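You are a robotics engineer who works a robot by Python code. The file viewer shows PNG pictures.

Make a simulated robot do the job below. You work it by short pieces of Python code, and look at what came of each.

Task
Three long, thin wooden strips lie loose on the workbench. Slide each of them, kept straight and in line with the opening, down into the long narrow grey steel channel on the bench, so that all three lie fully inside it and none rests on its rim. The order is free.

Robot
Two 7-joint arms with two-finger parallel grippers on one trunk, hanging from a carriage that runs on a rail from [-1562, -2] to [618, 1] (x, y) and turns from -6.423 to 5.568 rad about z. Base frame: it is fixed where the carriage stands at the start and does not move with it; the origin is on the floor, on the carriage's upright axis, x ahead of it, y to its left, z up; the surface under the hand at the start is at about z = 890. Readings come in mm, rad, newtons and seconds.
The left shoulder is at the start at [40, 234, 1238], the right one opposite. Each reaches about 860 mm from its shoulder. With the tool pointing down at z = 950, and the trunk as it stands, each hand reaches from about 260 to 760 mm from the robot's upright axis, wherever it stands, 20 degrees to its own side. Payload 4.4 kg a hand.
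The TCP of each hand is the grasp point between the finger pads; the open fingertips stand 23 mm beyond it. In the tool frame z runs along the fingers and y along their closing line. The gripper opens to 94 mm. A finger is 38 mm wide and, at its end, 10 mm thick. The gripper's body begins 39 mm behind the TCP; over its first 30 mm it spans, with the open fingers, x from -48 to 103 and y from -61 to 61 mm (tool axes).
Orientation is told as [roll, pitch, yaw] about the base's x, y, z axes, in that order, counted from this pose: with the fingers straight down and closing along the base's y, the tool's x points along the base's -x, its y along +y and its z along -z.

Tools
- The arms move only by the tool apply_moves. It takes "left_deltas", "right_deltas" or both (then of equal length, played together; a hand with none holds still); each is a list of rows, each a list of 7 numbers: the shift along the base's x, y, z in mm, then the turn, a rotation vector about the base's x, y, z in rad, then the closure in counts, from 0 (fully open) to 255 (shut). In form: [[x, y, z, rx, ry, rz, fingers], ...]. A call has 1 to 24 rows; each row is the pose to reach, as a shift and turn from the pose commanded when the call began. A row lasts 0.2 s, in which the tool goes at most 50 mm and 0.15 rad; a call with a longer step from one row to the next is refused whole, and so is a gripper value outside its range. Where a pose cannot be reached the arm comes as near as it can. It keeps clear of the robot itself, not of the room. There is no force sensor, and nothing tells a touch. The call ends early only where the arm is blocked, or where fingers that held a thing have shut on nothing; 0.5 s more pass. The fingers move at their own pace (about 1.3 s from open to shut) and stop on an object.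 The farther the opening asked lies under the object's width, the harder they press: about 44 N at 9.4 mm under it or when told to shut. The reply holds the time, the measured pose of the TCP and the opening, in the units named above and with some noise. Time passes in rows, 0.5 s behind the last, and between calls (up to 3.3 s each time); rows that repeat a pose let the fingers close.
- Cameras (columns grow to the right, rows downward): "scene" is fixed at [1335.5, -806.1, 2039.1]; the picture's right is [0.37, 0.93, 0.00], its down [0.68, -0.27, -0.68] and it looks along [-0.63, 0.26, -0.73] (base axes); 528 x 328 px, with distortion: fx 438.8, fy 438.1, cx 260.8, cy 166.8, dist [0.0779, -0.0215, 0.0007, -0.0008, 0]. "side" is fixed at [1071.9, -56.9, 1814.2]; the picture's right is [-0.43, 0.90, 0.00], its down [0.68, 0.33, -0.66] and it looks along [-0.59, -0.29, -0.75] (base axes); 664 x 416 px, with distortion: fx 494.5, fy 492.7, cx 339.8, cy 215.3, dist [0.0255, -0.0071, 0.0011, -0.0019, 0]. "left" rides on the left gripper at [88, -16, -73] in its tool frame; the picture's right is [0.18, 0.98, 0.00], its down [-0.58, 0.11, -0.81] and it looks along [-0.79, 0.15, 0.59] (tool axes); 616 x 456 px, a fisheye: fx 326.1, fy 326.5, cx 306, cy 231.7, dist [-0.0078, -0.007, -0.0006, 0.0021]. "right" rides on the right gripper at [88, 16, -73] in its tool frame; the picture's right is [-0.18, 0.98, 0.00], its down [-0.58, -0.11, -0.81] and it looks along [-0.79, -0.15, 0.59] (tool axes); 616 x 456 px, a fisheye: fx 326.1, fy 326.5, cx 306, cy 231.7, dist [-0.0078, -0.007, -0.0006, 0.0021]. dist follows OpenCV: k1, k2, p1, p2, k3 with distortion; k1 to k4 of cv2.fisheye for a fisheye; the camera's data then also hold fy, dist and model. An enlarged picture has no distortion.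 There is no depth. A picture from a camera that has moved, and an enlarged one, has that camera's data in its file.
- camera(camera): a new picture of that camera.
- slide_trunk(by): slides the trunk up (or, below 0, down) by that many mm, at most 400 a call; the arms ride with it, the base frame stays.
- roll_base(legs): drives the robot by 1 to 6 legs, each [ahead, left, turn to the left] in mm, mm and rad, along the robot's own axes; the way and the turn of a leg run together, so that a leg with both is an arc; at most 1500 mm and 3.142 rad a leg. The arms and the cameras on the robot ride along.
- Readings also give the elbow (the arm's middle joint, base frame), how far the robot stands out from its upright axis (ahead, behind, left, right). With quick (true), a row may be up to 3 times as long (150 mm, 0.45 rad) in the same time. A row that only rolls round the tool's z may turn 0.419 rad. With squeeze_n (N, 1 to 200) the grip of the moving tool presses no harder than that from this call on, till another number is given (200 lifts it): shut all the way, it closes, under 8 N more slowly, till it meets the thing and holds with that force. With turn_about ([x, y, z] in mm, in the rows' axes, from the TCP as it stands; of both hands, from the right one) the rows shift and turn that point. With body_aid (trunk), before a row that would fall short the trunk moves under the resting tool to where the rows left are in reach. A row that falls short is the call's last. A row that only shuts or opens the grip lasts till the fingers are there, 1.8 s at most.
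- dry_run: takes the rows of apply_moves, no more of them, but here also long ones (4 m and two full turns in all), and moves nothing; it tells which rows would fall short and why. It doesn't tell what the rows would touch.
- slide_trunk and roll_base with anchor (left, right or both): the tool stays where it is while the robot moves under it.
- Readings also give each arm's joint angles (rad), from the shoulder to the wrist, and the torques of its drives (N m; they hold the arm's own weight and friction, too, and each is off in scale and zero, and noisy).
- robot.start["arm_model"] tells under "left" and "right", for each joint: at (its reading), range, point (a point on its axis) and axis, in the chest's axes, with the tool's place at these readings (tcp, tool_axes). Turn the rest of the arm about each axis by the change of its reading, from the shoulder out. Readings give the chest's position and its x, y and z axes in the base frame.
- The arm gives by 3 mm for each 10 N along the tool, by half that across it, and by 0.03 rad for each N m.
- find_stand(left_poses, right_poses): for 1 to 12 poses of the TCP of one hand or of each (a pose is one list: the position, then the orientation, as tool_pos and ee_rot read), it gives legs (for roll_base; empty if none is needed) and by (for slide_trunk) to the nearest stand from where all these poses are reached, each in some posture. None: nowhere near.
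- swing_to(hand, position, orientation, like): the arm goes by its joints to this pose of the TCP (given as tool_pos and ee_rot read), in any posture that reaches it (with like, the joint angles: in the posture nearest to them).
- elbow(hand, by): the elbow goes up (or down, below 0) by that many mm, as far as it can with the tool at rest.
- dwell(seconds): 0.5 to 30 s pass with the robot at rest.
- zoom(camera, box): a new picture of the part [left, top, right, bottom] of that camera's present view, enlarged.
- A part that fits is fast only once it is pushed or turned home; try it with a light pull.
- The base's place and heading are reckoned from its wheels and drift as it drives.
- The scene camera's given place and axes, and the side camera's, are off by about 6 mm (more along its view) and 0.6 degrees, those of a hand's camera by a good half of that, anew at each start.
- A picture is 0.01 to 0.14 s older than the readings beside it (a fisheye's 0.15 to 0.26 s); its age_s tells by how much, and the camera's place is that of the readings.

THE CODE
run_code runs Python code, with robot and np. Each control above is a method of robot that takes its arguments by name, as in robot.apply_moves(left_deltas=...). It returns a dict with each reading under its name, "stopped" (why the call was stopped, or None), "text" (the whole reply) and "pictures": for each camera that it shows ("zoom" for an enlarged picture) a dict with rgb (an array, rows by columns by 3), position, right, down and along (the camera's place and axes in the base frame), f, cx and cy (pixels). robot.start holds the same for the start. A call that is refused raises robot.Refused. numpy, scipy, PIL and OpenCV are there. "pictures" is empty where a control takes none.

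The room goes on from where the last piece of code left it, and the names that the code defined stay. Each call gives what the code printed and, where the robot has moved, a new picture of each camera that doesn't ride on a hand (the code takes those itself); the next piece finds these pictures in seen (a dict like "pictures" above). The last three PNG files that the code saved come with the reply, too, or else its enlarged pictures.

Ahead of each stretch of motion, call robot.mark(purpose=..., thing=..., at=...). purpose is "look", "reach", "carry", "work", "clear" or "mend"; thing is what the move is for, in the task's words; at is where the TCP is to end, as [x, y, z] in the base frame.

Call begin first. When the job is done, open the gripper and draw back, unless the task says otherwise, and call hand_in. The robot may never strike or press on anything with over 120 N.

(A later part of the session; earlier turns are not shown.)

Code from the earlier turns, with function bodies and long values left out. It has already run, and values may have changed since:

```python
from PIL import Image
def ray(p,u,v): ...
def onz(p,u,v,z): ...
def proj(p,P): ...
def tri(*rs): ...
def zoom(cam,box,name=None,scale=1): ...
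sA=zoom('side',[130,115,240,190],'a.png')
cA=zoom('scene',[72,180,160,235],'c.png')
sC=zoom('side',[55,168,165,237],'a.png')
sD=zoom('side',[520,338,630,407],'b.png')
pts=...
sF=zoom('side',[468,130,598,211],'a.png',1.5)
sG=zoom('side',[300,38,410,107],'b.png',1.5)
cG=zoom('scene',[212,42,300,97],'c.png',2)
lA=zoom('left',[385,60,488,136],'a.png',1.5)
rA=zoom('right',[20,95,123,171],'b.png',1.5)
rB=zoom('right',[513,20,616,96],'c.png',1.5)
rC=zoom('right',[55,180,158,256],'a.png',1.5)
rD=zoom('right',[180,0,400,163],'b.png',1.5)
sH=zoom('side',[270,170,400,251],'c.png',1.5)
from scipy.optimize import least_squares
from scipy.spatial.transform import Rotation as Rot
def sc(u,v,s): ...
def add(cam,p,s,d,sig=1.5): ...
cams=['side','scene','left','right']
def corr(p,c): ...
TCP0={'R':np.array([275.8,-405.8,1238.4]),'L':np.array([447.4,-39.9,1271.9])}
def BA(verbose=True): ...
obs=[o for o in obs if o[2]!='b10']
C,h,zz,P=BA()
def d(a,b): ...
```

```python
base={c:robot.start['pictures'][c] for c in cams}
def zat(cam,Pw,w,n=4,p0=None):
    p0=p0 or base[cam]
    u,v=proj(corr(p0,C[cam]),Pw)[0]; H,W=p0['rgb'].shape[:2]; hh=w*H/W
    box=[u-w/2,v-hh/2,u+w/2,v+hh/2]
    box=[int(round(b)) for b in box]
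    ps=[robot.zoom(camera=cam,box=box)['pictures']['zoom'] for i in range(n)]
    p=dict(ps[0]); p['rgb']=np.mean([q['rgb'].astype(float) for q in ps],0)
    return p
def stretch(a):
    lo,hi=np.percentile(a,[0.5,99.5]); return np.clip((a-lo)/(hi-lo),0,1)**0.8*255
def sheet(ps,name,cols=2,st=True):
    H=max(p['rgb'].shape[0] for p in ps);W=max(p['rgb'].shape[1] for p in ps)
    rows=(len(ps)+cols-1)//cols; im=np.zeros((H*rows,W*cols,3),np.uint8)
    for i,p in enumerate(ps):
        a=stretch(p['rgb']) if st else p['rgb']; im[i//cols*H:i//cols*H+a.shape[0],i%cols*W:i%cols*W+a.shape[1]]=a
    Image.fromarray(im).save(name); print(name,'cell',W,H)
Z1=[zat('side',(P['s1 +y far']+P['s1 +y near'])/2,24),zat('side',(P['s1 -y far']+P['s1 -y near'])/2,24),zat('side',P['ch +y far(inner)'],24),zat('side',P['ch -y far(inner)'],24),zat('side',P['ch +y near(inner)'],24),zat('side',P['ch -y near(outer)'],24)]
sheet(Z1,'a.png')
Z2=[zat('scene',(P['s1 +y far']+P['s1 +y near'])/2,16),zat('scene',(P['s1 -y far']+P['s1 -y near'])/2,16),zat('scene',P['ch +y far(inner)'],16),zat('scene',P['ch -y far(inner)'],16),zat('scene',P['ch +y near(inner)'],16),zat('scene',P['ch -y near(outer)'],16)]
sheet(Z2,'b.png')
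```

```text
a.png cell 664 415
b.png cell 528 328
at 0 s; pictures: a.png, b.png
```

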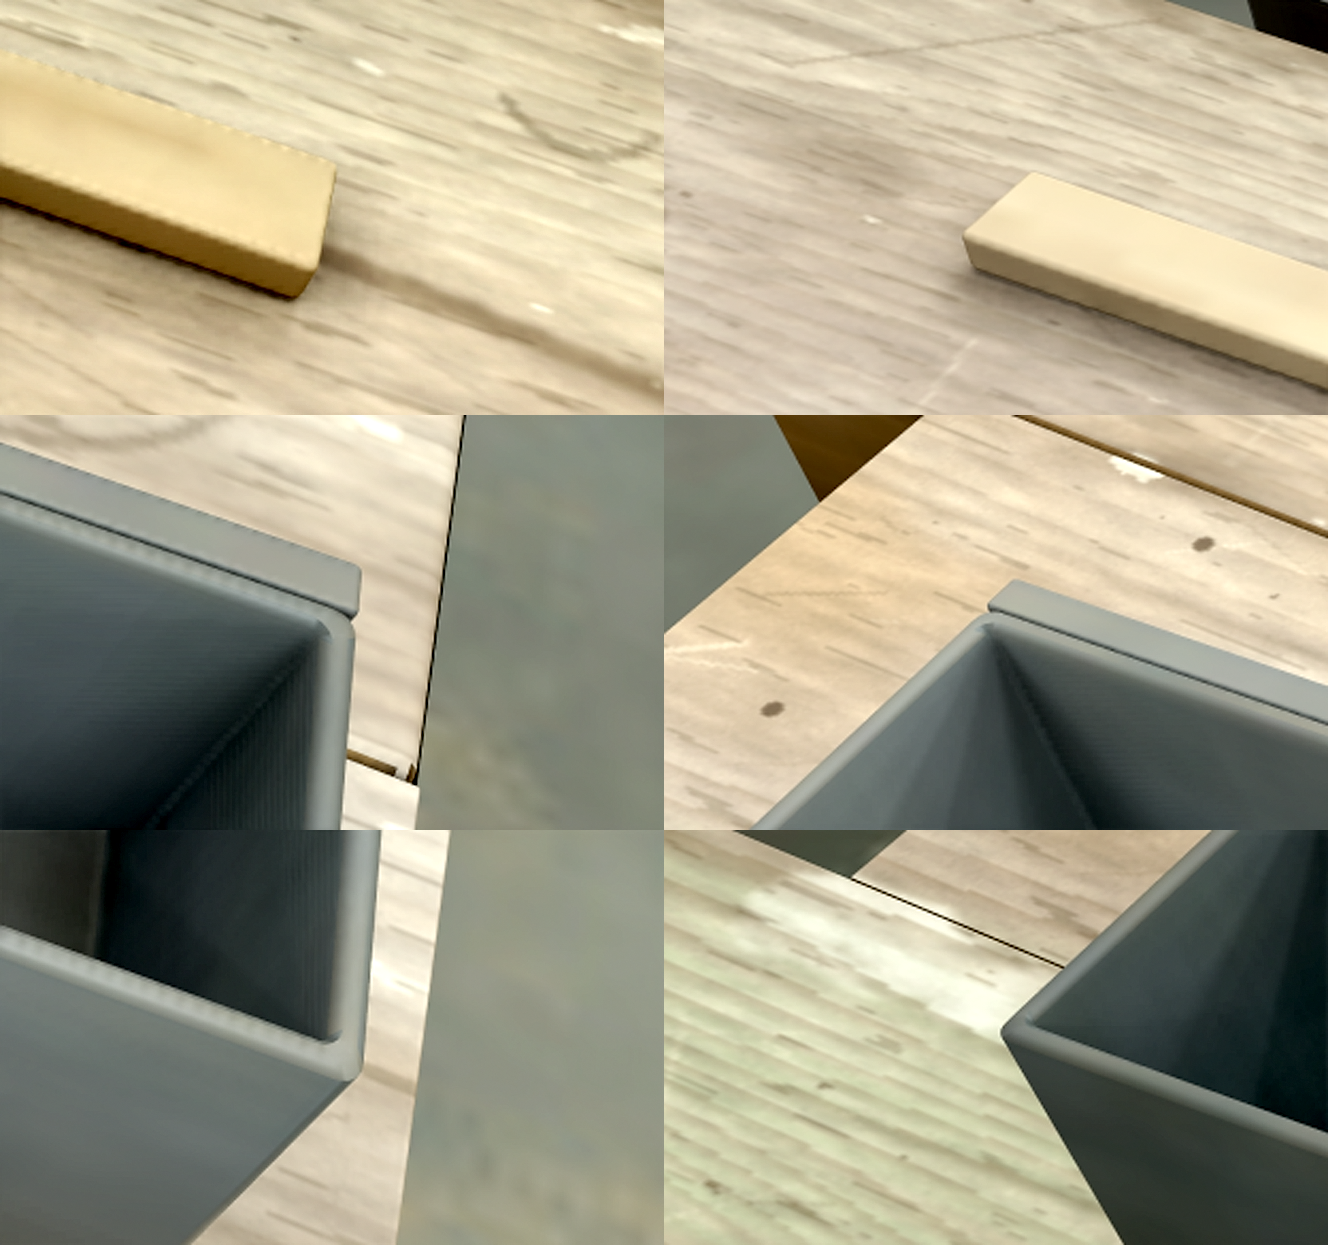

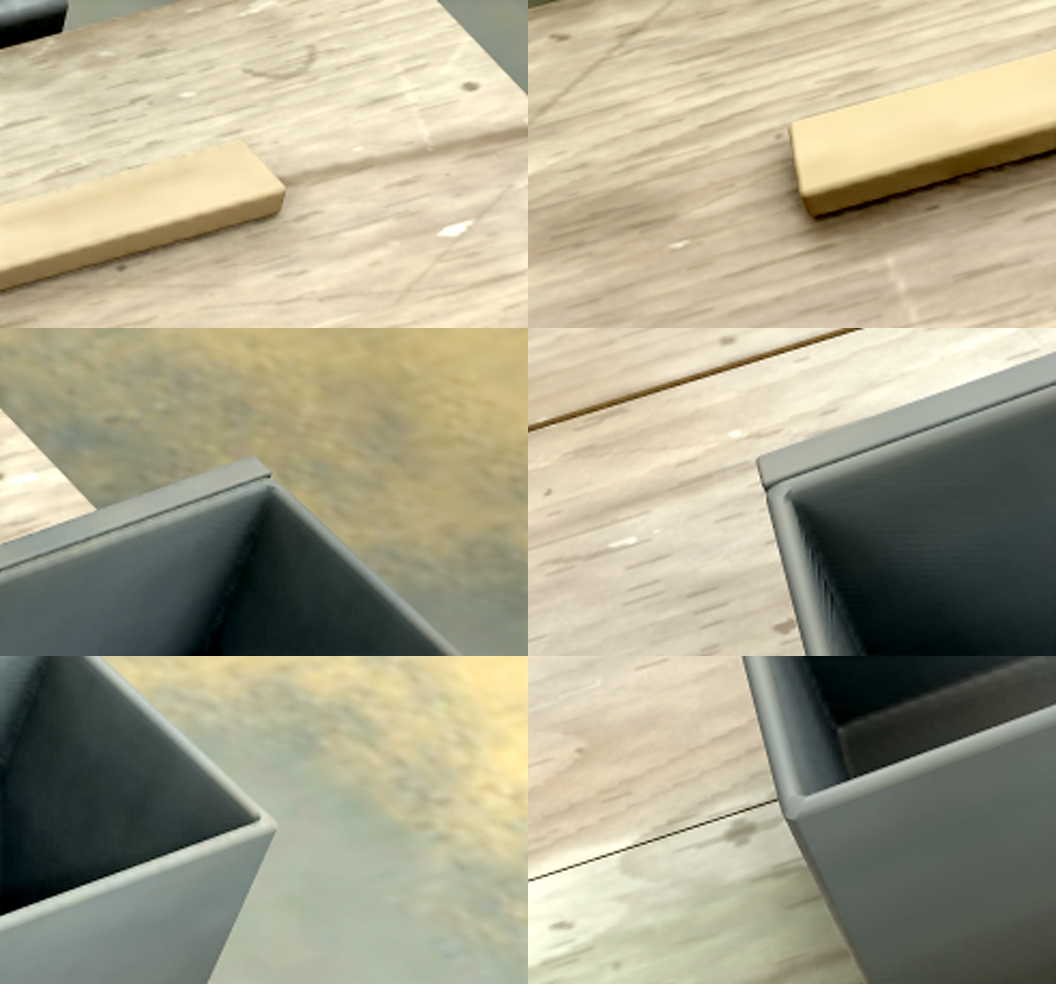

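```python
def oz(cam,p,u,v,z): return onz(corr(p,C[cam]),u,v,z)
ax=P['ch +y farlip']-P['ch -y farlip']; ax[2]=0; ax/=np.linalg.norm(ax); nx=np.array([ax[1],-ax[0],0]); print('yaw',np.arctan2(-ax[0],ax[1]))
c0=(P['ch +y far(inner)']+P['ch -y far(inner)'])/2+nx*33.5
def ch(Pw): return np.array([(Pw-c0)@nx,(Pw-c0)@ax,Pw[2]])
print(c0)
for n,(u,v,z) in {'far':(337,165,897),'near':(319,269,897),'bot':(298,298,889.4)}.items(): print('s1+y side',n,oz('side',Z1[0],u,v,z))
for n,(u,v,z) in {'far':(243,139,897),'near':(286,188,897),'bot':(281,212,889.4)}.items(): print('s1+y scene',n,oz('scene',Z2[0],u,v,z))
for n,(u,v,z) in {'far':(1031,171,897),'near':(962,237,897),'bot':(973,267,889.4)}.items(): print('s1-y side',n,oz('side',Z1[1],u-664,v,z))
for n,(u,v,z) in {'far':(789,125,897),'near':(799,194,897),'bot':(812,219,889.4)}.items(): print('s1-y scene',n,oz('scene',Z2[1],u-528,v,z))
for n,(u,v) in {'o1':(354,630),'o2':(341,828),'i1':(318,630),'i2':(305,828),'lip':(362,568),'f-in':(100,560),'f-out':(100,530)}.items(): print('ch+y',n,ch(oz('side',Z1[2],u,v-415,976)))
for n,(u,v) in {'o1':(380,832),'o2':(363,1065),'i1':(343,832),'i2':(330,1035),'n-in':(100,961),'n-out':(100,993)}.items(): print('ch+y',n,ch(oz('side',Z1[4],u,v-830,976)))
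print('floor +y',ch(oz('side',Z1[4],103,880-830,894)))
for n,(u,v) in {'o1':(766,492),'o2':(804,654),'i1':(790,495),'i2':(826,654),'lip':(756,459)}.items(): print('ch-y',n,ch(oz('scene',Z2[3],u-528,v-328,976)))
for n,(u,v) in {'o1':(743,658),'o2':(781,812),'i1':(768,658),'i2':(804,795)}.items(): print('ch-y',n,ch(oz('scene',Z2[5],u-528,v-656,976)))
print('floor -y',ch(oz('scene',Z2[5],839-528,727-656,894)),ch(oz('scene',Z2[5],848-528,775-656,894)))
```

```text
yaw 0.04921413795271304
[ 564.48  -377.867  976.265]
s1+y side far [235.08  147.262 897.   ]
s1+y side near [255.769 147.644 897.   ]
s1+y side bot [255.751 147.301 889.4  ]
s1+y scene far [234.726 148.001 897.   ]
s1+y scene near [255.37  147.738 897.   ]
s1+y scene bot [255.835 147.759 889.4  ]
s1-y side far [  236.895 -1000.831   897.   ]
s1-y side near [ 258.667 -999.943  897.   ]
s1-y side bot [  258.235 -1000.114   889.4  ]
s1-y scene far [  237.703 -1000.347   897.   ]
s1-y scene near [  257.979 -1000.626   897.   ]
s1-y scene bot [  258.877 -1000.156   889.4  ]
ch+y o1 [-34.78  578.385 976.   ]
ch+y o2 [ -8.293 578.631 976.   ]
ch+y i1 [-33.123 574.484 976.   ]
ch+y i2 [ -6.666 574.801 976.   ]
ch+y lip [-43.458 578.734 976.   ]
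ch+y f-in [-32.399 550.091 976.   ]
ch+y f-out [-36.427 549.757 976.   ]
ch+y o1 [  5.654 578.418 976.   ]
ch+y o2 [ 35.121 578.523 976.   ]
ch+y i1 [  7.31 574.52 976.  ]
ch+y i2 [ 32.942 574.869 976.   ]
ch+y n-in [ 34.092 550.296 976.   ]
ch+y n-out [ 37.981 550.633 976.   ]
floor +y [-24.918 574.363 894.   ]
ch-y o1 [ -35.234 -578.447  976.   ]
ch-y o2 [   0.515 -578.926  976.   ]
ch-y i1 [ -32.848 -574.689  976.   ]
ch-y i2 [   2.103 -575.432  976.   ]
ch-y lip [ -42.845 -578.714  976.   ]
ch-y o1 [   3.009 -578.614  976.   ]
ch-y o2 [  35.865 -578.766  976.   ]
ch-y i1 [   4.811 -574.648  976.   ]
ch-y i2 [  34.224 -574.5    976.   ]
floor -y [ -32.194 -573.894  894.   ] [ -21.456 -574.495  894.   ]
at 0 s; pictures: none, as the robot has not moved
```

```python
S=corr(base['side'],C['side']); Cn=corr(base['scene'],C['scene'])
print('fence foot',onz(S,332,162,890),onz(S,347,166,890),'fence top',tri(ray(S,339,150),ray(Cn,222,135)))
print('block top',tri(ray(S,329,330),ray(Cn,349,208)))
print('drill rear',tri(ray(S,341,388),ray(Cn,403,213)))
def onx(p,u,v,x):
    o,d=ray(p,u,v); return o+d*(x-o[0])/d[0]
g=corr(sG,C['side'])
for n,(u,v,x) in {'base bottom outer':(724,406,21),'base bottom inner':(677,397,21),'body bottom':(652,356,25),'box bottom':(470,339,48),'L step':(221,380,19),'L tip outer':(235,458,19),'L base outer':(209,270,21),'dot':(440,338,38)}.items():
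    print(n,onx(g,*sc(u,v,1.5),TCP0['R'][0]+x)-TCP0['R'])
for yaw in (1.573,-1.568):
    r=robot.dry_run(right_deltas=[[-29,-21,-200,0,0,yaw,120],[-29,-21,-325,0,0,yaw,120],[-29,-21,-200,0,0,yaw,120],[289,28,-200,0,0,yaw+.047,120],[289,28,-296,0,0,yaw+.047,120]])
    print(r['text'])
```

```text
fence foot [ 170.342 -514.654  890.   ] [ 166.972 -470.576  890.   ] fence top (array([ 166.723, -495.675,  934.802]), [2.4, 2.4])
block top (array([ 684.764, -263.093, 1001.115]), [0.9, 0.9])
drill rear (array([ 804.643, -181.464, 1086.995]), [0.3, 0.3])
base bottom outer [21.    62.724 28.685]
base bottom inner [21.    51.862 27.792]
body bottom [25.    47.164 38.889]
box bottom [48.    15.041 47.329]
L step [ 19.    -59.747  -0.958]
L tip outer [ 19.    -56.658 -20.754]
L base outer [ 21.    -60.946  27.999]
dot [38.     3.506 38.573]
every row is in reach
every row is in reach
at 0 s; pictures: scene, side
```

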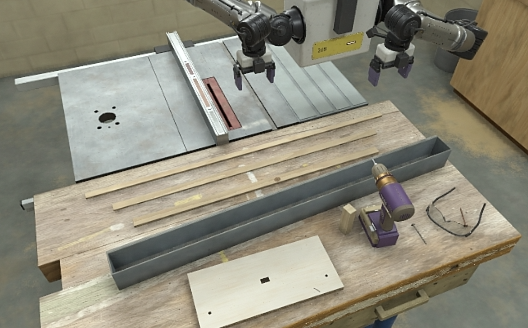

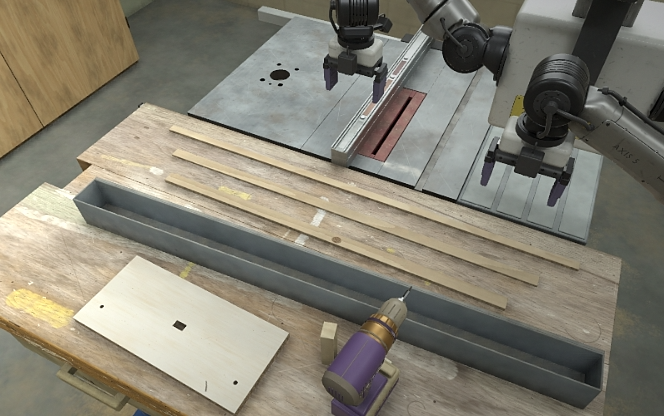

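```python
cmd={'p':np.array([275.8,-405.8,1238.4]),'R':Rot.identity(),'g':0}
def cnt(w): return float(np.clip(255*(1-w/94),0,255))
def ori(yaw,tilt=0):
    # yaw: heading of the strip from +y; tilt>0 lifts the +y end
    return Rot.from_rotvec([0,0,yaw])*Rot.from_rotvec([tilt,0,0])*Rot.from_rotvec([0,0,-np.pi/2])
def ss(t): t=np.clip(t,0,1); return t*t*(3-2*t)
def send(poses,**kw):
    global last
    rows=[[*map(float,p-cmd['p']),*map(float,(R*cmd['R'].inv()).as_rotvec()),float(g)] for p,R,g in poses]
    last=robot.apply_moves(right_deltas=rows,**kw)
    cmd['p'],cmd['R'],cmd['g']=np.array(poses[-1][0],float),poses[-1][1],poses[-1][2]
    print('stopped',last['stopped'],'t',last['time_s'],'cmd',cmd['p'],cmd['R'].as_euler('xyz'),'\n got',last['right_tool_pos'],last['right_ee_rot'],last['right_opening'],'\n q',last['right_joint angles'],'tau',last['right_joint torques'],'chest',last['chest position'])
    return last
def Rint(R0,R1,s): return Rot.from_rotvec((R1*R0.inv()).as_rotvec()*s)*R0
def line(p,R,g,n,p0=None,R0=None):
    p0=cmd['p'] if p0 is None else p0; R0=cmd['R'] if R0 is None else R0
    return [(p0+(np.array(p)-p0)*ss(i/n),Rint(R0,R,ss(i/n)),g) for i in range(1,n+1)]
g1=np.array([246.7,-426.4,914.])
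robot.mark(purpose='reach',thing='longest wooden strip',at=list(g1))
r=send(line(g1+[0,0,22],ori(0.0024),cnt(50),17))
print(r['text'])
```

```text
stopped None t 3.9 cmd [ 246.7 -426.4  936. ] [ 0.     0.    -1.568] 
 got [246.3, -428.3, 936.5] [-0.001, -0.002, -1.565] 49.9 
 q [-0.031, 1.812, -0.693, 2.402, 1.164, -0.916, 2.45] tau [5.25, 15.82, 6.27, 1.29, -0.18, -0.05, 0.03] chest [0.3, -0.6, 1238.0]
time_s: 3.9
left_tool_pos: [447.5, -39.8, 1272.0]
left_ee_rot: [-0.001, 0.0, 0.0]
left_opening: 94.2
left_joint angles: [1.679, 0.126, -1.134, 1.625, 1.714, -2.011, 1.555]
left_joint torques: [19.99, 0.74, 8.09, -0.44, -0.08, 0.22, 0.14]
left_elbow: [410.0, 253.7, 1290.0]
right_tool_pos: [246.3, -428.3, 936.5]
right_ee_rot: [-0.001, -0.002, -1.565]
right_opening: 49.9
right_joint angles: [-0.031, 1.812, -0.693, 2.402, 1.164, -0.916, 2.45]
right_joint torques: [5.25, 15.82, 6.27, 1.29, -0.18, -0.05, 0.03]
right_elbow: [65.0, -603.9, 1306.7]
right joints allow a turn about the tool's z of: [0.524, -6.283]
trunk travel left (down, up): [-375.0, 395.0]
robot x, y, heading: [2.5, 2.3, -0.003]
stands out: [502.0, 94.0, 322.0, 680.0]
chest position: [0.3, -0.6, 1238.0]
chest axes: [[1.0, 0.0, 0.0], [0.0, 1.0, 0.0001], [0.0, -0.0001, 1.0]]
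at 4 s; pictures: scene, side
```

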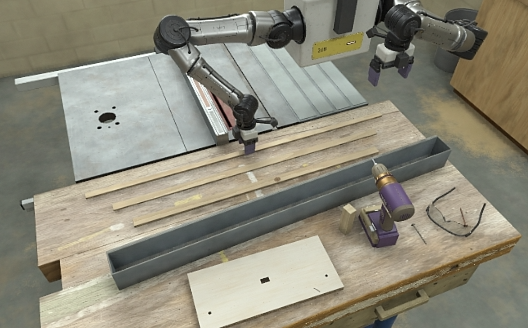

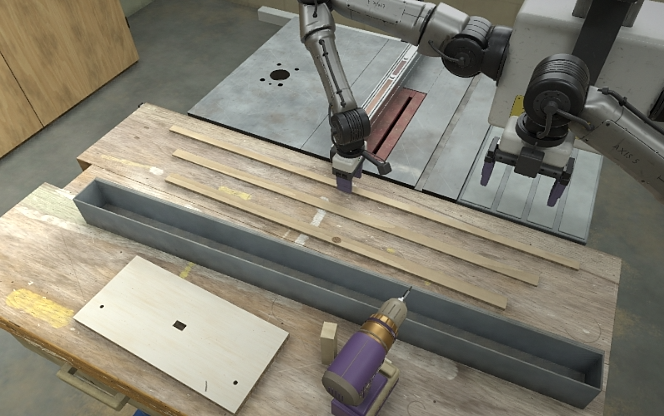

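```python
rr=robot.camera(camera='right'); pr=rr['pictures']['right']; print(rr.get('right_tool_pos'),rr.get('right_ee_rot'))
Image.fromarray(pr['rgb']).resize((1232,912),Image.BICUBIC).save('a.png')
H1=[zat('side',np.array([262,-427,935.]),90,2),zat('scene',np.array([262,-427,935.]),60,2)]
sheet(H1,'b.png')
tp=np.array(last['right_tool_pos'])
for i,c in enumerate(('side','scene')):
    print(c,proj(corr(H1[i],C[c]),[tp+[25,18,-23],tp+[25,-18,-23],tp+[33,18,-23],tp+[33,-18,-23],tp+[39.2,-26.1,47.7],tp+[39.2,26.1,47.7],tp+[-39.2,-26.1,47.7],tp+[-39.2,26.1,47.7]]))
print(2*proj(corr(pr,C['right']*0),[[236,-400,897],[257.3,-400,897],[236,-460,897],[257.3,-460,897],P['b7'],P['b5'],tp+[25,18,-23],tp+[-25,18,-23]]))
```

```text
None None
b.png cell 664 415
side [[361.475 284.349]
 [267.282 251.901]
 [351.605 299.43 ]
 [257.136 266.734]
 [225.852 120.784]
 [369.226 168.692]
 [327.426 -20.559]
 [466.619  23.814]]
scene [[312.232 203.267]
 [230.575 225.972]
 [319.194 215.995]
 [237.316 238.846]
 [219.194 128.923]
 [342.195  95.584]
 [153.155   5.18 ]
 [272.864 -26.087]]
[[539.193 192.476]
 [646.442 175.306]
 [597.44  392.135]
 [679.495 382.451]
 [757.216 212.361]
 [758.327 -97.26 ]
 [733.796 257.108]
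 [471.842 294.787]]
at 4 s; pictures: a.png, b.png
```

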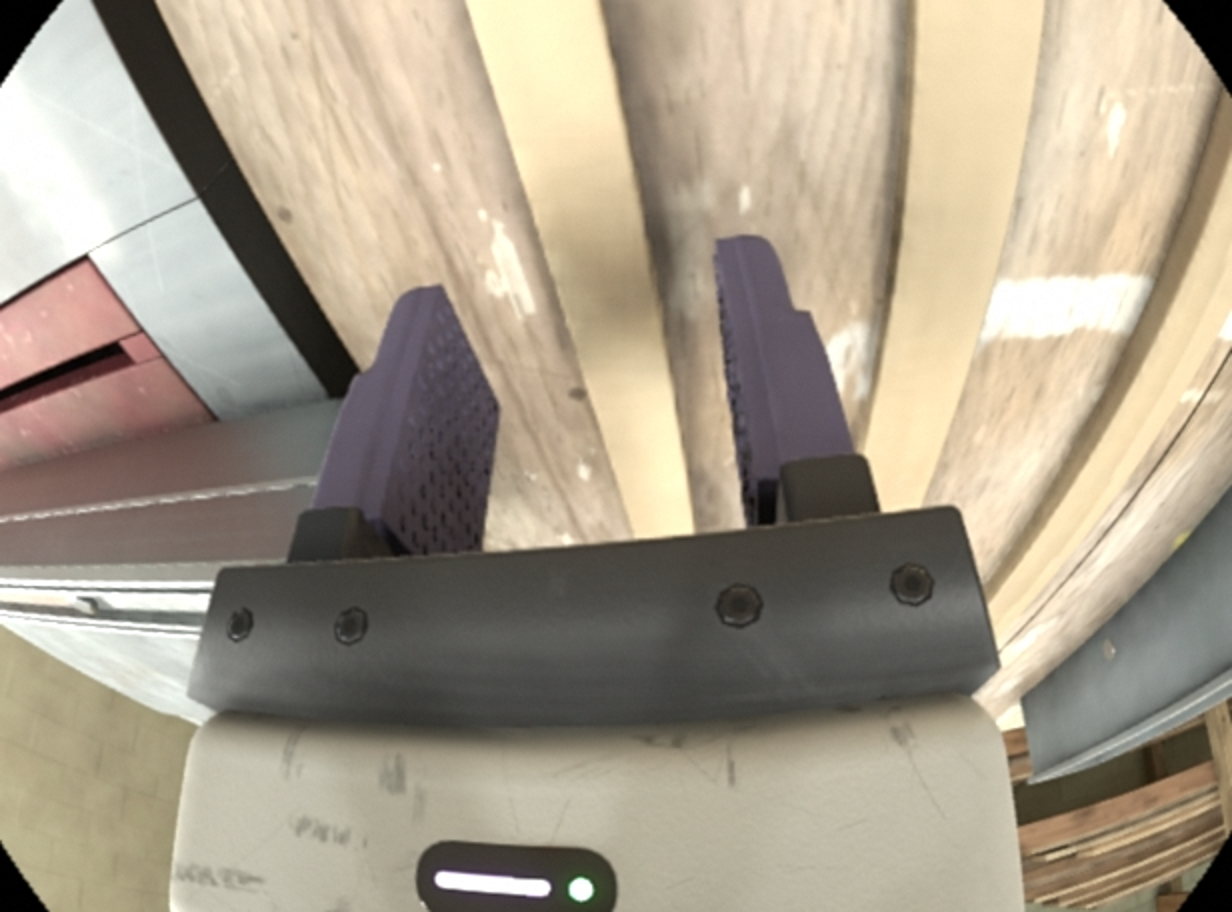

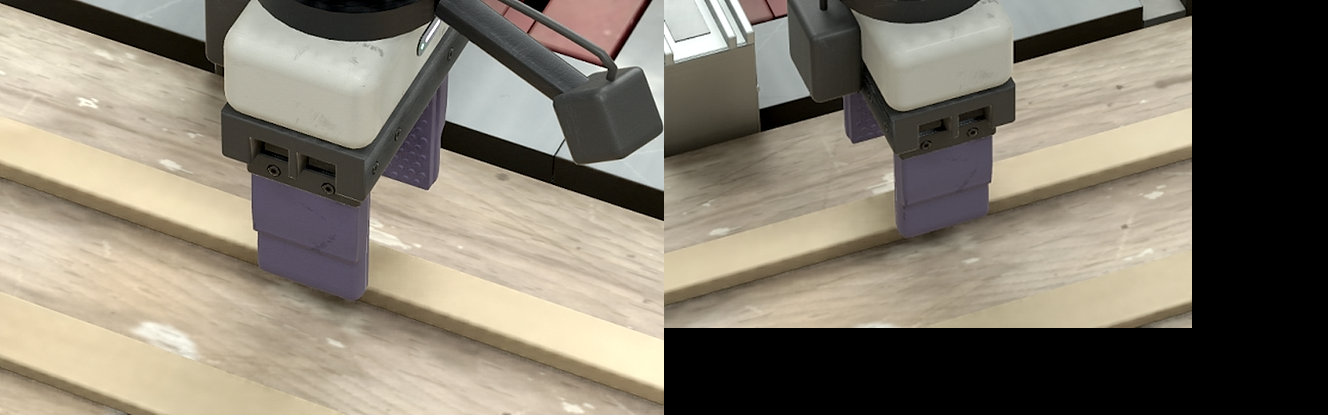

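```python
R0=ori(0.0024)
r=send(line(g1,R0,cnt(50),4)+[(g1,R0,255)])
H1=[zat('side',np.array([262,-427,915.]),90,2),zat('scene',np.array([262,-427,915.]),60,2),zat('side',(P['s1 +y far']+P['s1 +y near'])/2,24),zat('scene',(P['s1 -y far']+P['s1 -y near'])/2,16)]
sheet(H1,'b.png')
pr=robot.camera(camera='right')['pictures']['right']
Image.fromarray(pr['rgb']).resize((1232,912),Image.BICUBIC).save('a.png')
```

```text
stopped None t 5.9 cmd [ 246.7 -426.4  914. ] [ 0.     0.    -1.568] 
 got [247.4, -426.1, 913.8] [-0.002, -0.002, -1.572] 21.3 
 q [-0.052, 1.744, -0.698, 2.365, 1.107, -0.935, 2.463] tau [5.32, 15.92, 6.52, 1.04, -0.17, -0.04, -0.04] chest [0.3, -0.7, 1238.0]
b.png cell 664 415
at 6 s; pictures: scene, side, b.png, a.png
```

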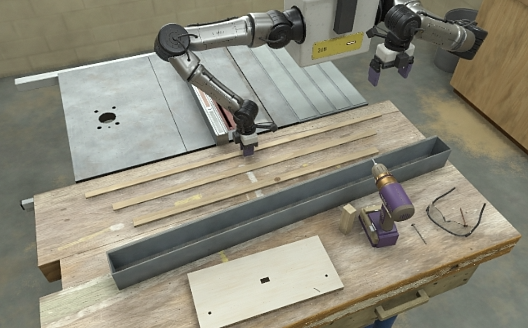

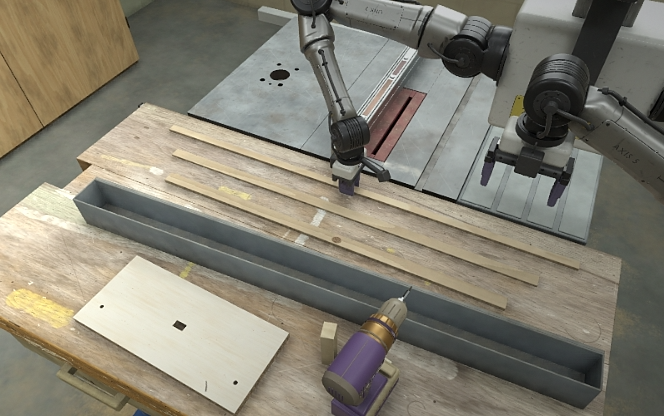

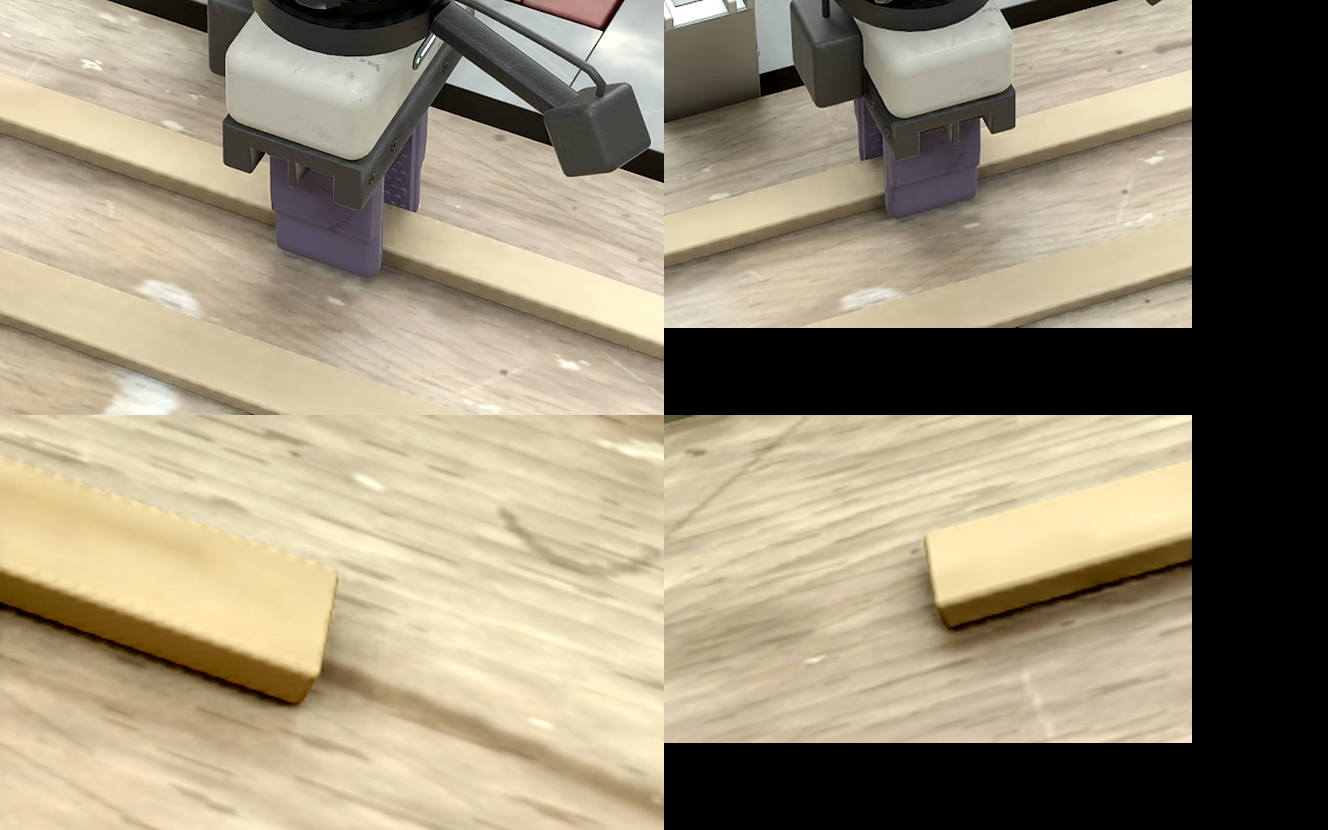

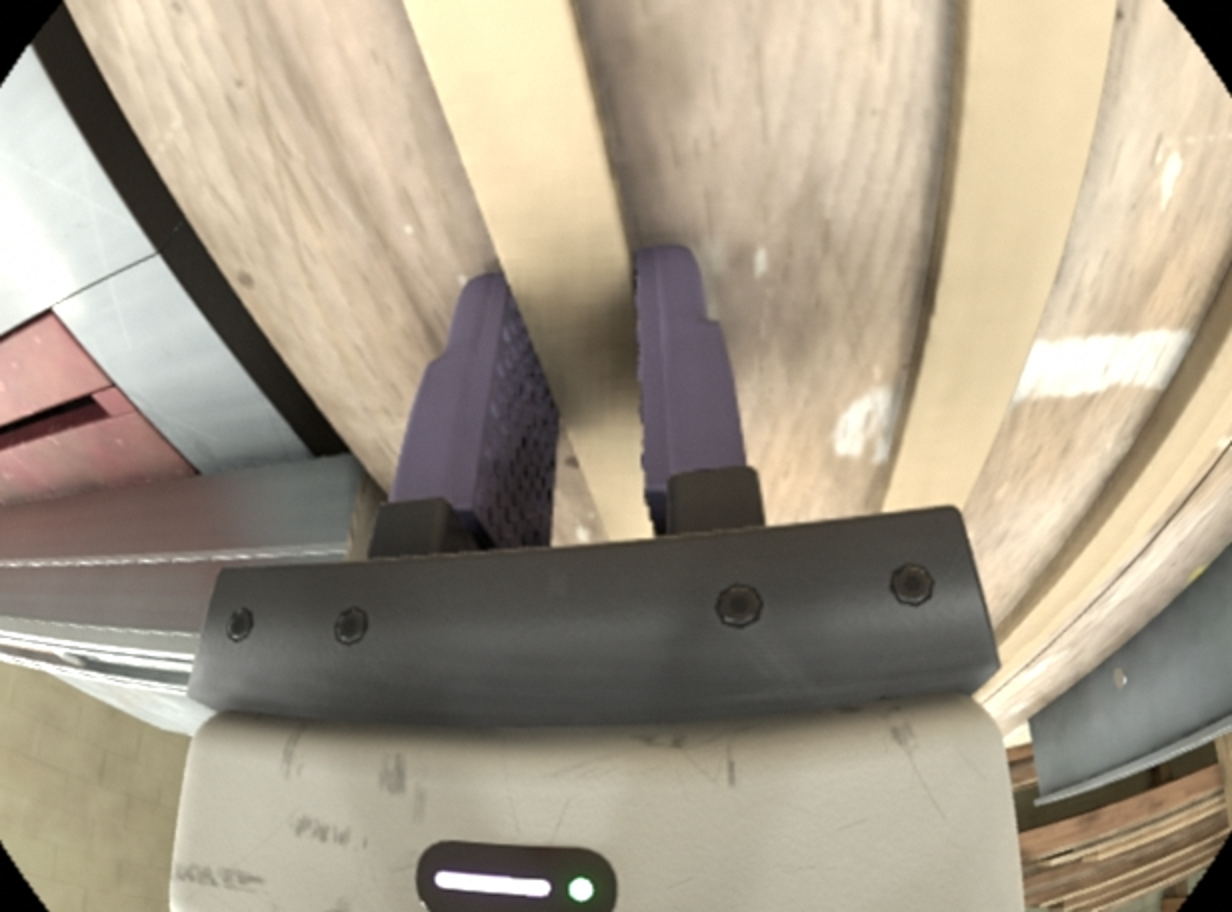

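```python
cc=c0+0.85*nx; YAW=0.0492
def bez(Ps,R1,g,n,r0=0.,r1=1.):
    Ps=np.array(Ps,float); t=np.linspace(0,1,400)[:,None]
    from math import comb
    m=len(Ps)-1; B=sum(comb(m,i)*(1-t)**(m-i)*t**i*Ps[i] for i in range(m+1))
    s=np.r_[0,np.cumsum(np.linalg.norm(np.diff(B,axis=0),axis=1))]; s/=s[-1]
    out=[]
    for i in range(1,n+1):
        u=ss(i/n); p=np.array([np.interp(u,s,B[:,k]) for k in range(3)])
        out.append((p,Rint(cmd['R'],R1,ss((u-r0)/(r1-r0))),g(u,p) if callable(g) else g))
    return out
def chp(a,b,z): p=cc+a*nx+b*ax; p[2]=z; return p
hov=chp(0,8,1016)
path=bez([g1,g1+[0,0,170],hov+[-10,0,75],hov],ori(YAW),255,20,0.2,0.85)
print(np.array([p for p,_,_ in path]))
robot.mark(purpose='carry',thing='longest wooden strip into the steel channel',at=list(chp(0,0,945)))
r=send(path)
E=[zat('side',chp(0,570,985),64,2),zat('side',chp(0,-570,985),48,2),zat('scene',chp(0,570,985),40,2),zat('scene',chp(0,-570,985),48,2)]
sheet(E,'a.png')
EL=zat('left',chp(0,565,985),70,2); sheet([EL],'b.png',1)
```

```text
[[ 246.734 -426.394  917.012]
 [ 247.196 -426.309  925.619]
 [ 249.091 -425.961  939.082]
 [ 253.88  -425.084  956.361]
 [ 263.087 -423.398  975.913]
 [ 277.658 -420.733  995.784]
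 [ 297.495 -417.11  1014.156]
 [ 321.664 -412.703 1029.86 ]
 [ 348.924 -407.745 1042.401]
 [ 378.064 -402.459 1051.698]
 [ 408.008 -397.045 1057.849]
 [ 437.788 -391.684 1061.012]
 [ 466.507 -386.544 1061.338]
 [ 493.29  -381.787 1058.96 ]
 [ 517.229 -377.584 1053.993]
 [ 537.307 -374.124 1046.575]
 [ 552.306 -371.626 1037.089]
 [ 561.116 -370.267 1026.895]
 [ 564.376 -369.865 1018.958]
 [ 564.936 -369.835 1016.   ]]
stopped None t 10.3 cmd [ 564.936 -369.835 1016.   ] [ 0.     0.    -1.522] 
 got [564.5, -369.4, 1016.7] [0.001, 0.0, -1.523] 21.2 
 q [-1.089, 2.391, 0.593, 1.55, 2.004, -0.986, 2.018] tau [21.19, 4.21, 8.35, -3.9, -0.23, 0.01, 0.08] chest [0.2, 0.6, 1239.1]
a.png cell 664 415
b.png cell 616 616
at 10 s; pictures: scene, side, a.png, b.png
```

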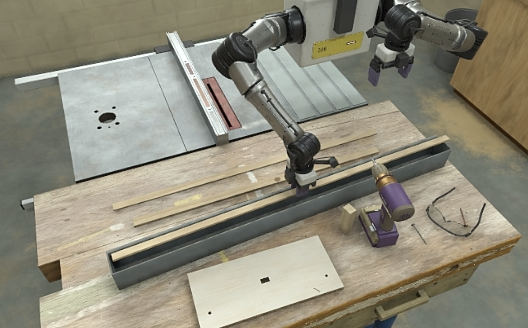

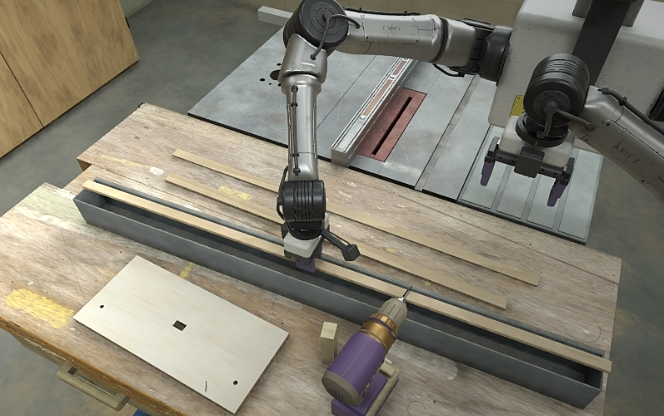

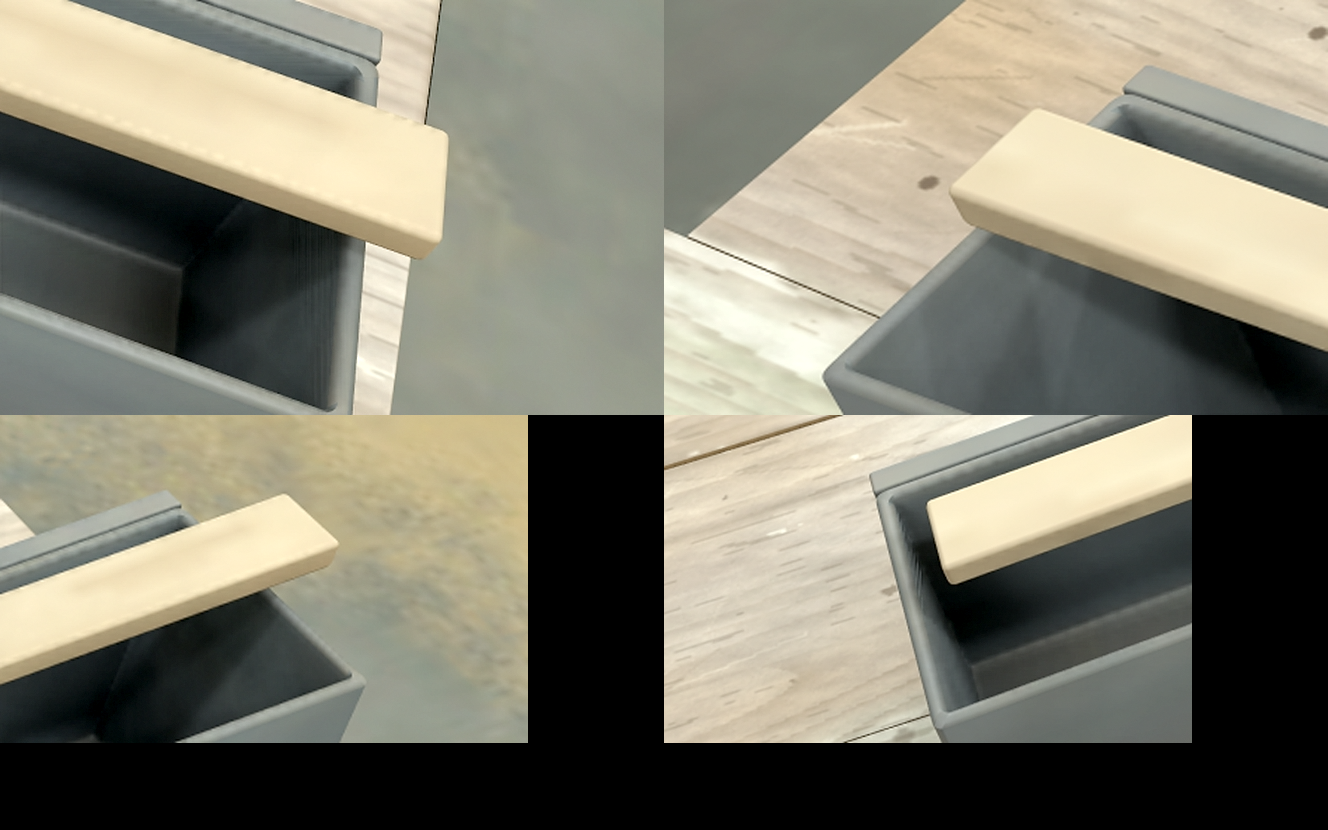

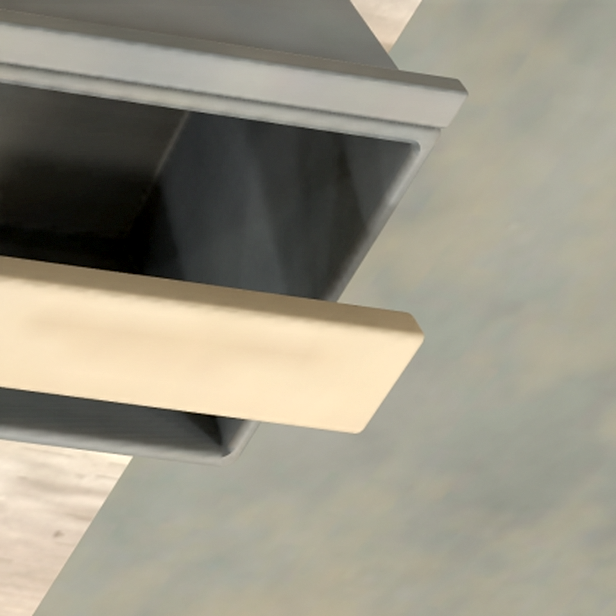

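```python
def ch(Pw): return np.array([(Pw-cc)@nx,(Pw-cc)@ax,Pw[2]])
def T3(name,*os):
    Pw,e=tri(*[ray(corr(p,C[c]),u,v) for c,p,u,v in os]); print(name,ch(Pw),e); return ch(Pw)
T3('+y far',('side',E[0],449,131),('scene',E[2],286,492-415))
T3('+y near',('side',E[0],442,244),('scene',E[2],339,545-415))
T3('+y far',('side',E[0],449,131),('scene',E[2],286,492-415),('left',EL,425,337))
T3('+y near',('side',E[0],442,244),('scene',E[2],339,545-415),('left',EL,359,434))
T3('+y near bot',('side',E[0],423,260),('scene',E[2],333,565-415))
T3('+y lip',('side',E[0],382,30),('scene',E[2],167,490-415),('left',EL,469,94))
T3('-y far',('side',E[1],1034-664,108),('scene',E[3],926-664,503-415))
T3('-y near',('side',E[1],948-664,188),('scene',E[3],942-664,564-415))
T3('-y near bot',('side',E[1],968-664,224),('scene',E[3],951-664,585-415))
T3('-y lip',('side',E[1],1148-664,64),('scene',E[3],869-664,475-415))
T3('-y outer',('side',E[1],821-664,375),('scene',E[3],938-664,730-415))
pr=robot.camera(camera='right')['pictures']['right']
Image.fromarray(pr['rgb']).resize((1232,912),Image.BICUBIC).save('a.png')
print(pr['position'],EL['position'])
```

```text
+y far [ -11.429  581.629 1002.258] [0.0, 0.0]
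+y near [   9.239  582.373 1000.394] [0.1, 0.1]
+y far [ -11.365  581.55  1002.326] [0.1, 0.0, 0.1]
+y near [  10.097  581.677 1001.663] [0.2, 0.5, 0.2]
+y near bot [ 10.315 581.496 994.797] [0.2, 0.2]
+y lip [-44.068 578.456 976.609] [0.1, 0.2, 0.1]
-y far [ -12.836 -565.021  998.977] [0.4, 0.4]
-y near [   7.381 -564.904  999.36 ] [0.2, 0.2]
-y near bot [   7.576 -564.986  990.47 ] [0.2, 0.2]
-y lip [ -44.334 -578.861  975.817] [0.5, 0.5]
-y outer [  36.373 -577.888  975.678] [0.6, 0.6]
[ 576.5 -282.  1090.2] [ 359.1  -55.7 1344. ]
at 10 s; pictures: a.png
```

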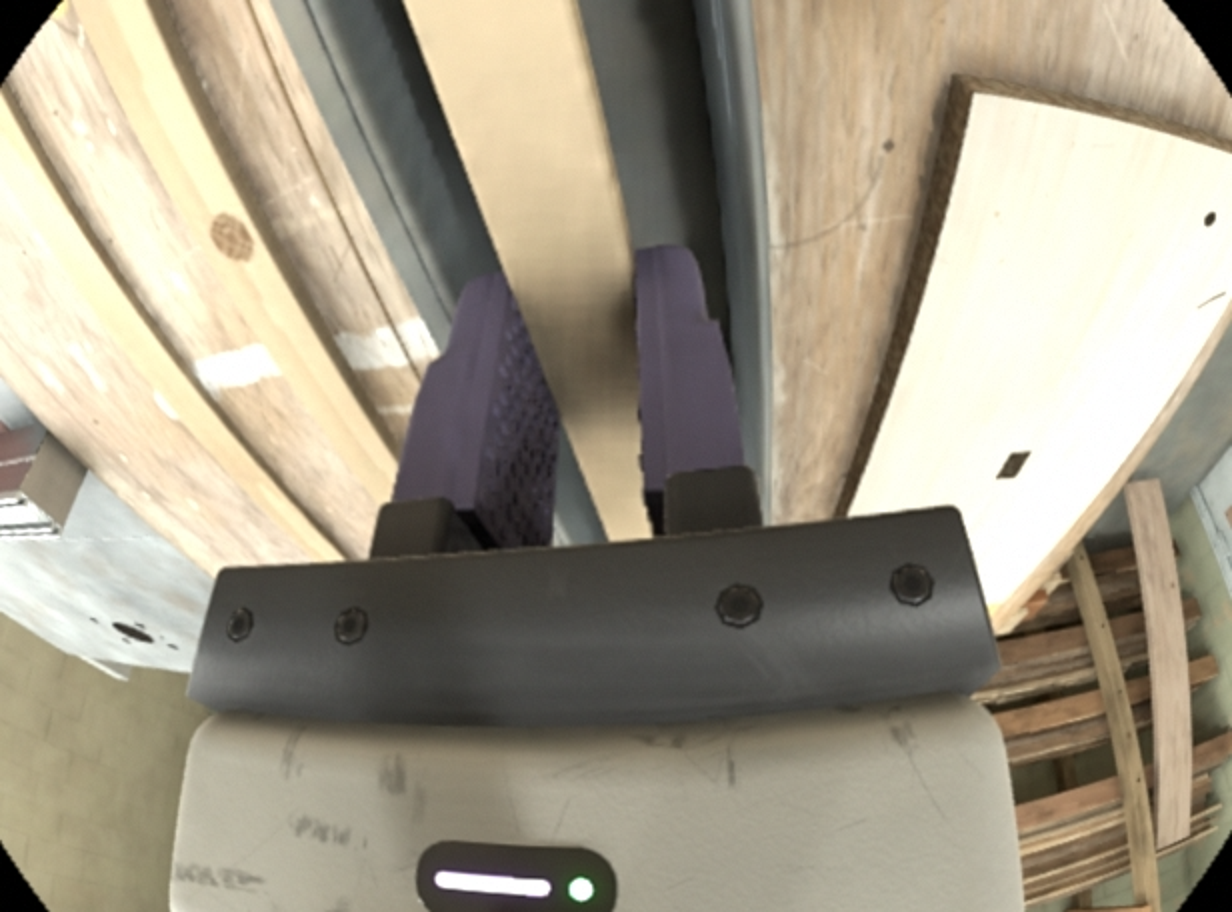

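```python
n=9; path=[]
for i in range(1,n+1):
    s=ss(i/n); sb=ss((i/n-0.25)/0.75)
    path.append((chp(1.5*s,8+(-1.5-8)*sb,1016+(973-1016)*s),ori(YAW+0.001*s,0.057*s),255))
r=send(path)
E=[zat('side',chp(0,570,980),48,3),zat('side',chp(0,-570,930),48,3),zat('scene',chp(0,570,980),32,3),zat('scene',chp(0,-570,940),48,3)]
sheet(E,'a.png')
EL=zat('left',chp(0,570,980),60,2); sheet([EL],'b.png',1)
```

```text
stopped None t 12.5 cmd [ 566.901 -379.249  973.   ] [ 0.     0.057 -1.521] 
 got [568.6, -379.9, 974.0] [0.002, 0.051, -1.523] 21.2 
 q [-1.161, 2.419, 0.531, 1.485, 2.107, -0.869, 1.909] tau [21.43, 4.53, 7.58, -3.8, -0.14, -0.05, 0.11] chest [0.2, 0.6, 1238.7]
a.png cell 664 415
b.png cell 616 616
at 13 s; pictures: scene, side, a.png, b.png
```

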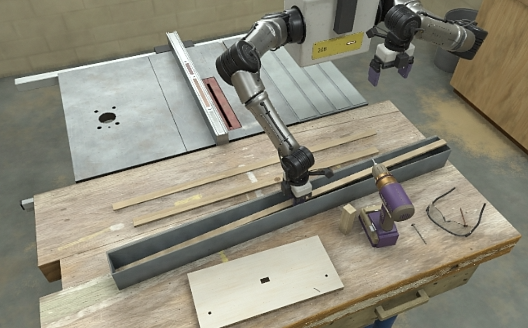

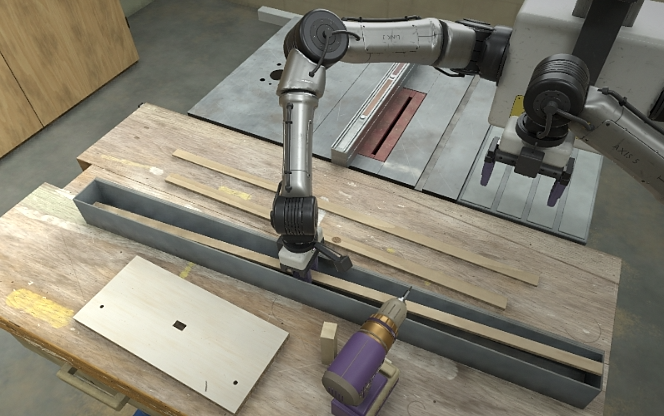

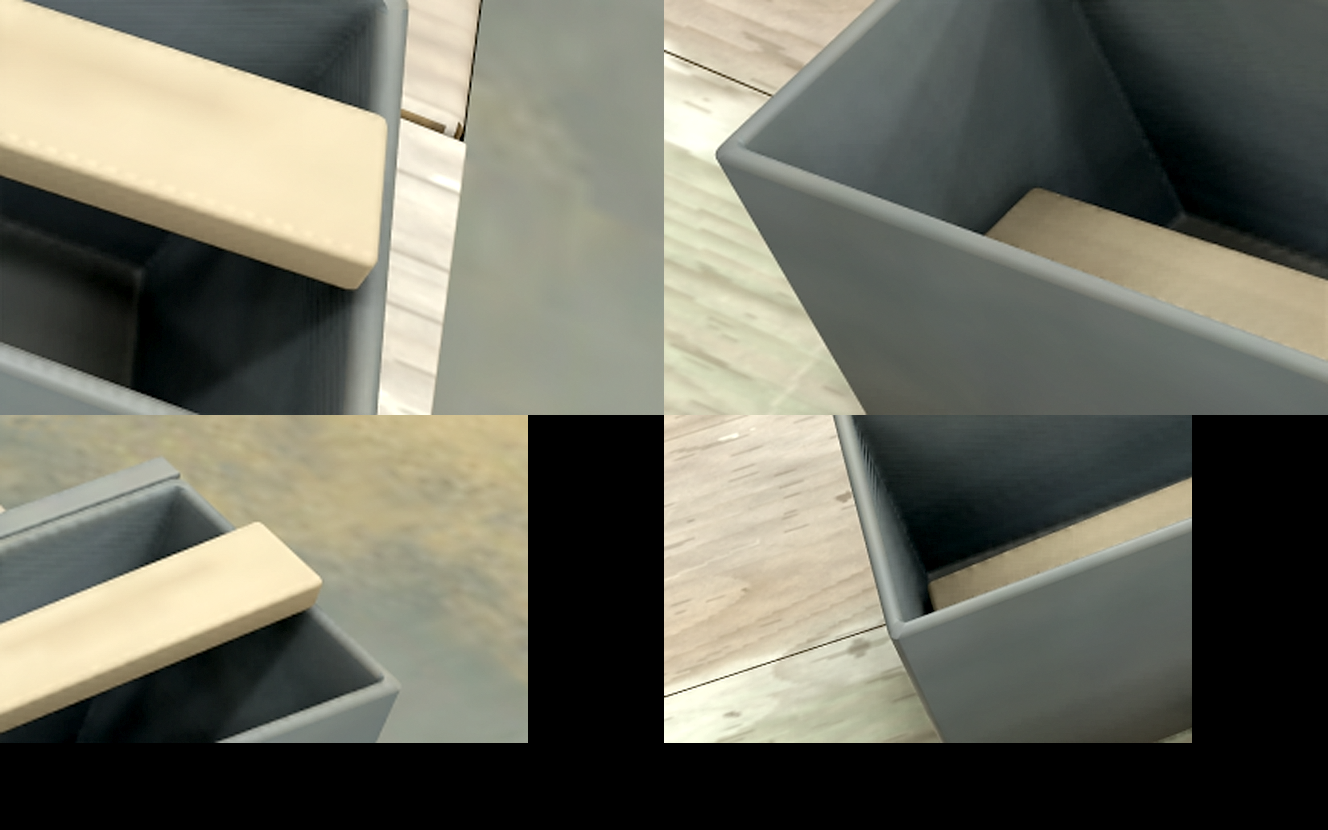

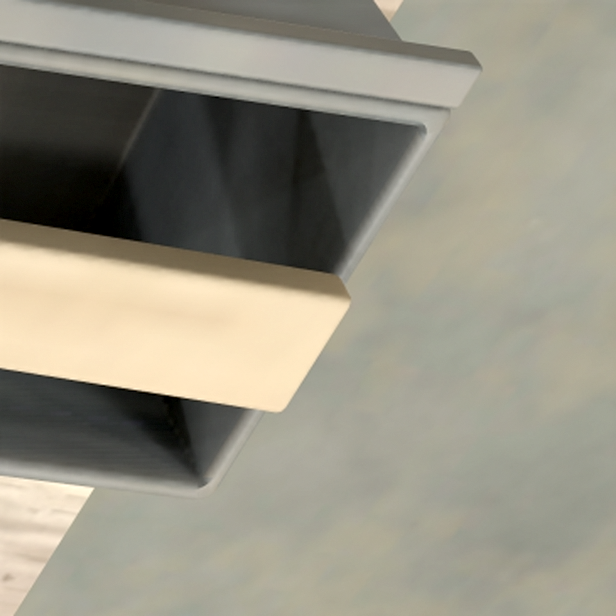

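```python
T3('+y far',('side',E[0],388,119),('scene',E[2],259,520-415),('left',EL,352,298))
T3('+y near',('side',E[0],378,265),('scene',E[2],323,580-415),('left',EL,281,413))
T3('+y near bot',('side',E[0],356,292),('scene',E[2],317,603-415))
T3('-y far',('side',E[1],1034-664,186),('scene',E[3],929-664,582-415))
print(ch(oz('side',E[0],356,292,984.5)), ch(oz('side',E[0],386,290,976)))
```

```text
+y far [-10.537 573.549 987.226] [0.3, 0.3, 0.1]
+y near [ 10.847 573.391 987.724] [0.2, 0.2, 0.0]
+y near bot [ 12.049 572.996 981.89 ] [0.2, 0.2]
-y far [  -8.353 -571.396  926.957] [0.3, 0.3]
[ 13.921 572.12  984.5  ] [  6.929 578.424 976.   ]
at 13 s; pictures: none, as the robot has not moved
```

```python
Rt=cmd['R']
r=send([(chp(1.0,-2.5,z),Rt,255) for z in (972.5,971,968,964,960.5,959)])
def ends(zp,zm):
    global E,EL
    E=[zat('side',chp(0,570,zp),48,3),zat('side',chp(0,-570,zm),48,3),zat('scene',chp(0,570,zp),32,3),zat('scene',chp(0,-570,zm),48,3)]
    sheet(E,'a.png')
    EL=zat('left',chp(0,570,zp),60,2); sheet([EL],'b.png',1)
ends(970,930)
```

```text
stopped None t 14.1 cmd [ 566.451 -380.273  959.   ] [ 0.     0.057 -1.521] 
 got [566.9, -379.3, 957.8] [0.001, 0.051, -1.525] 21.2 
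 q [-1.157, 2.468, 0.443, 1.478, 2.189, -0.794, 1.866] tau [21.85, 3.84, 6.87, -4.48, -0.18, -0.05, 0.03] chest [0.5, -0.2, 1237.6]
a.png cell 664 415
b.png cell 616 616
at 14 s; pictures: scene, side, a.png, b.png
```

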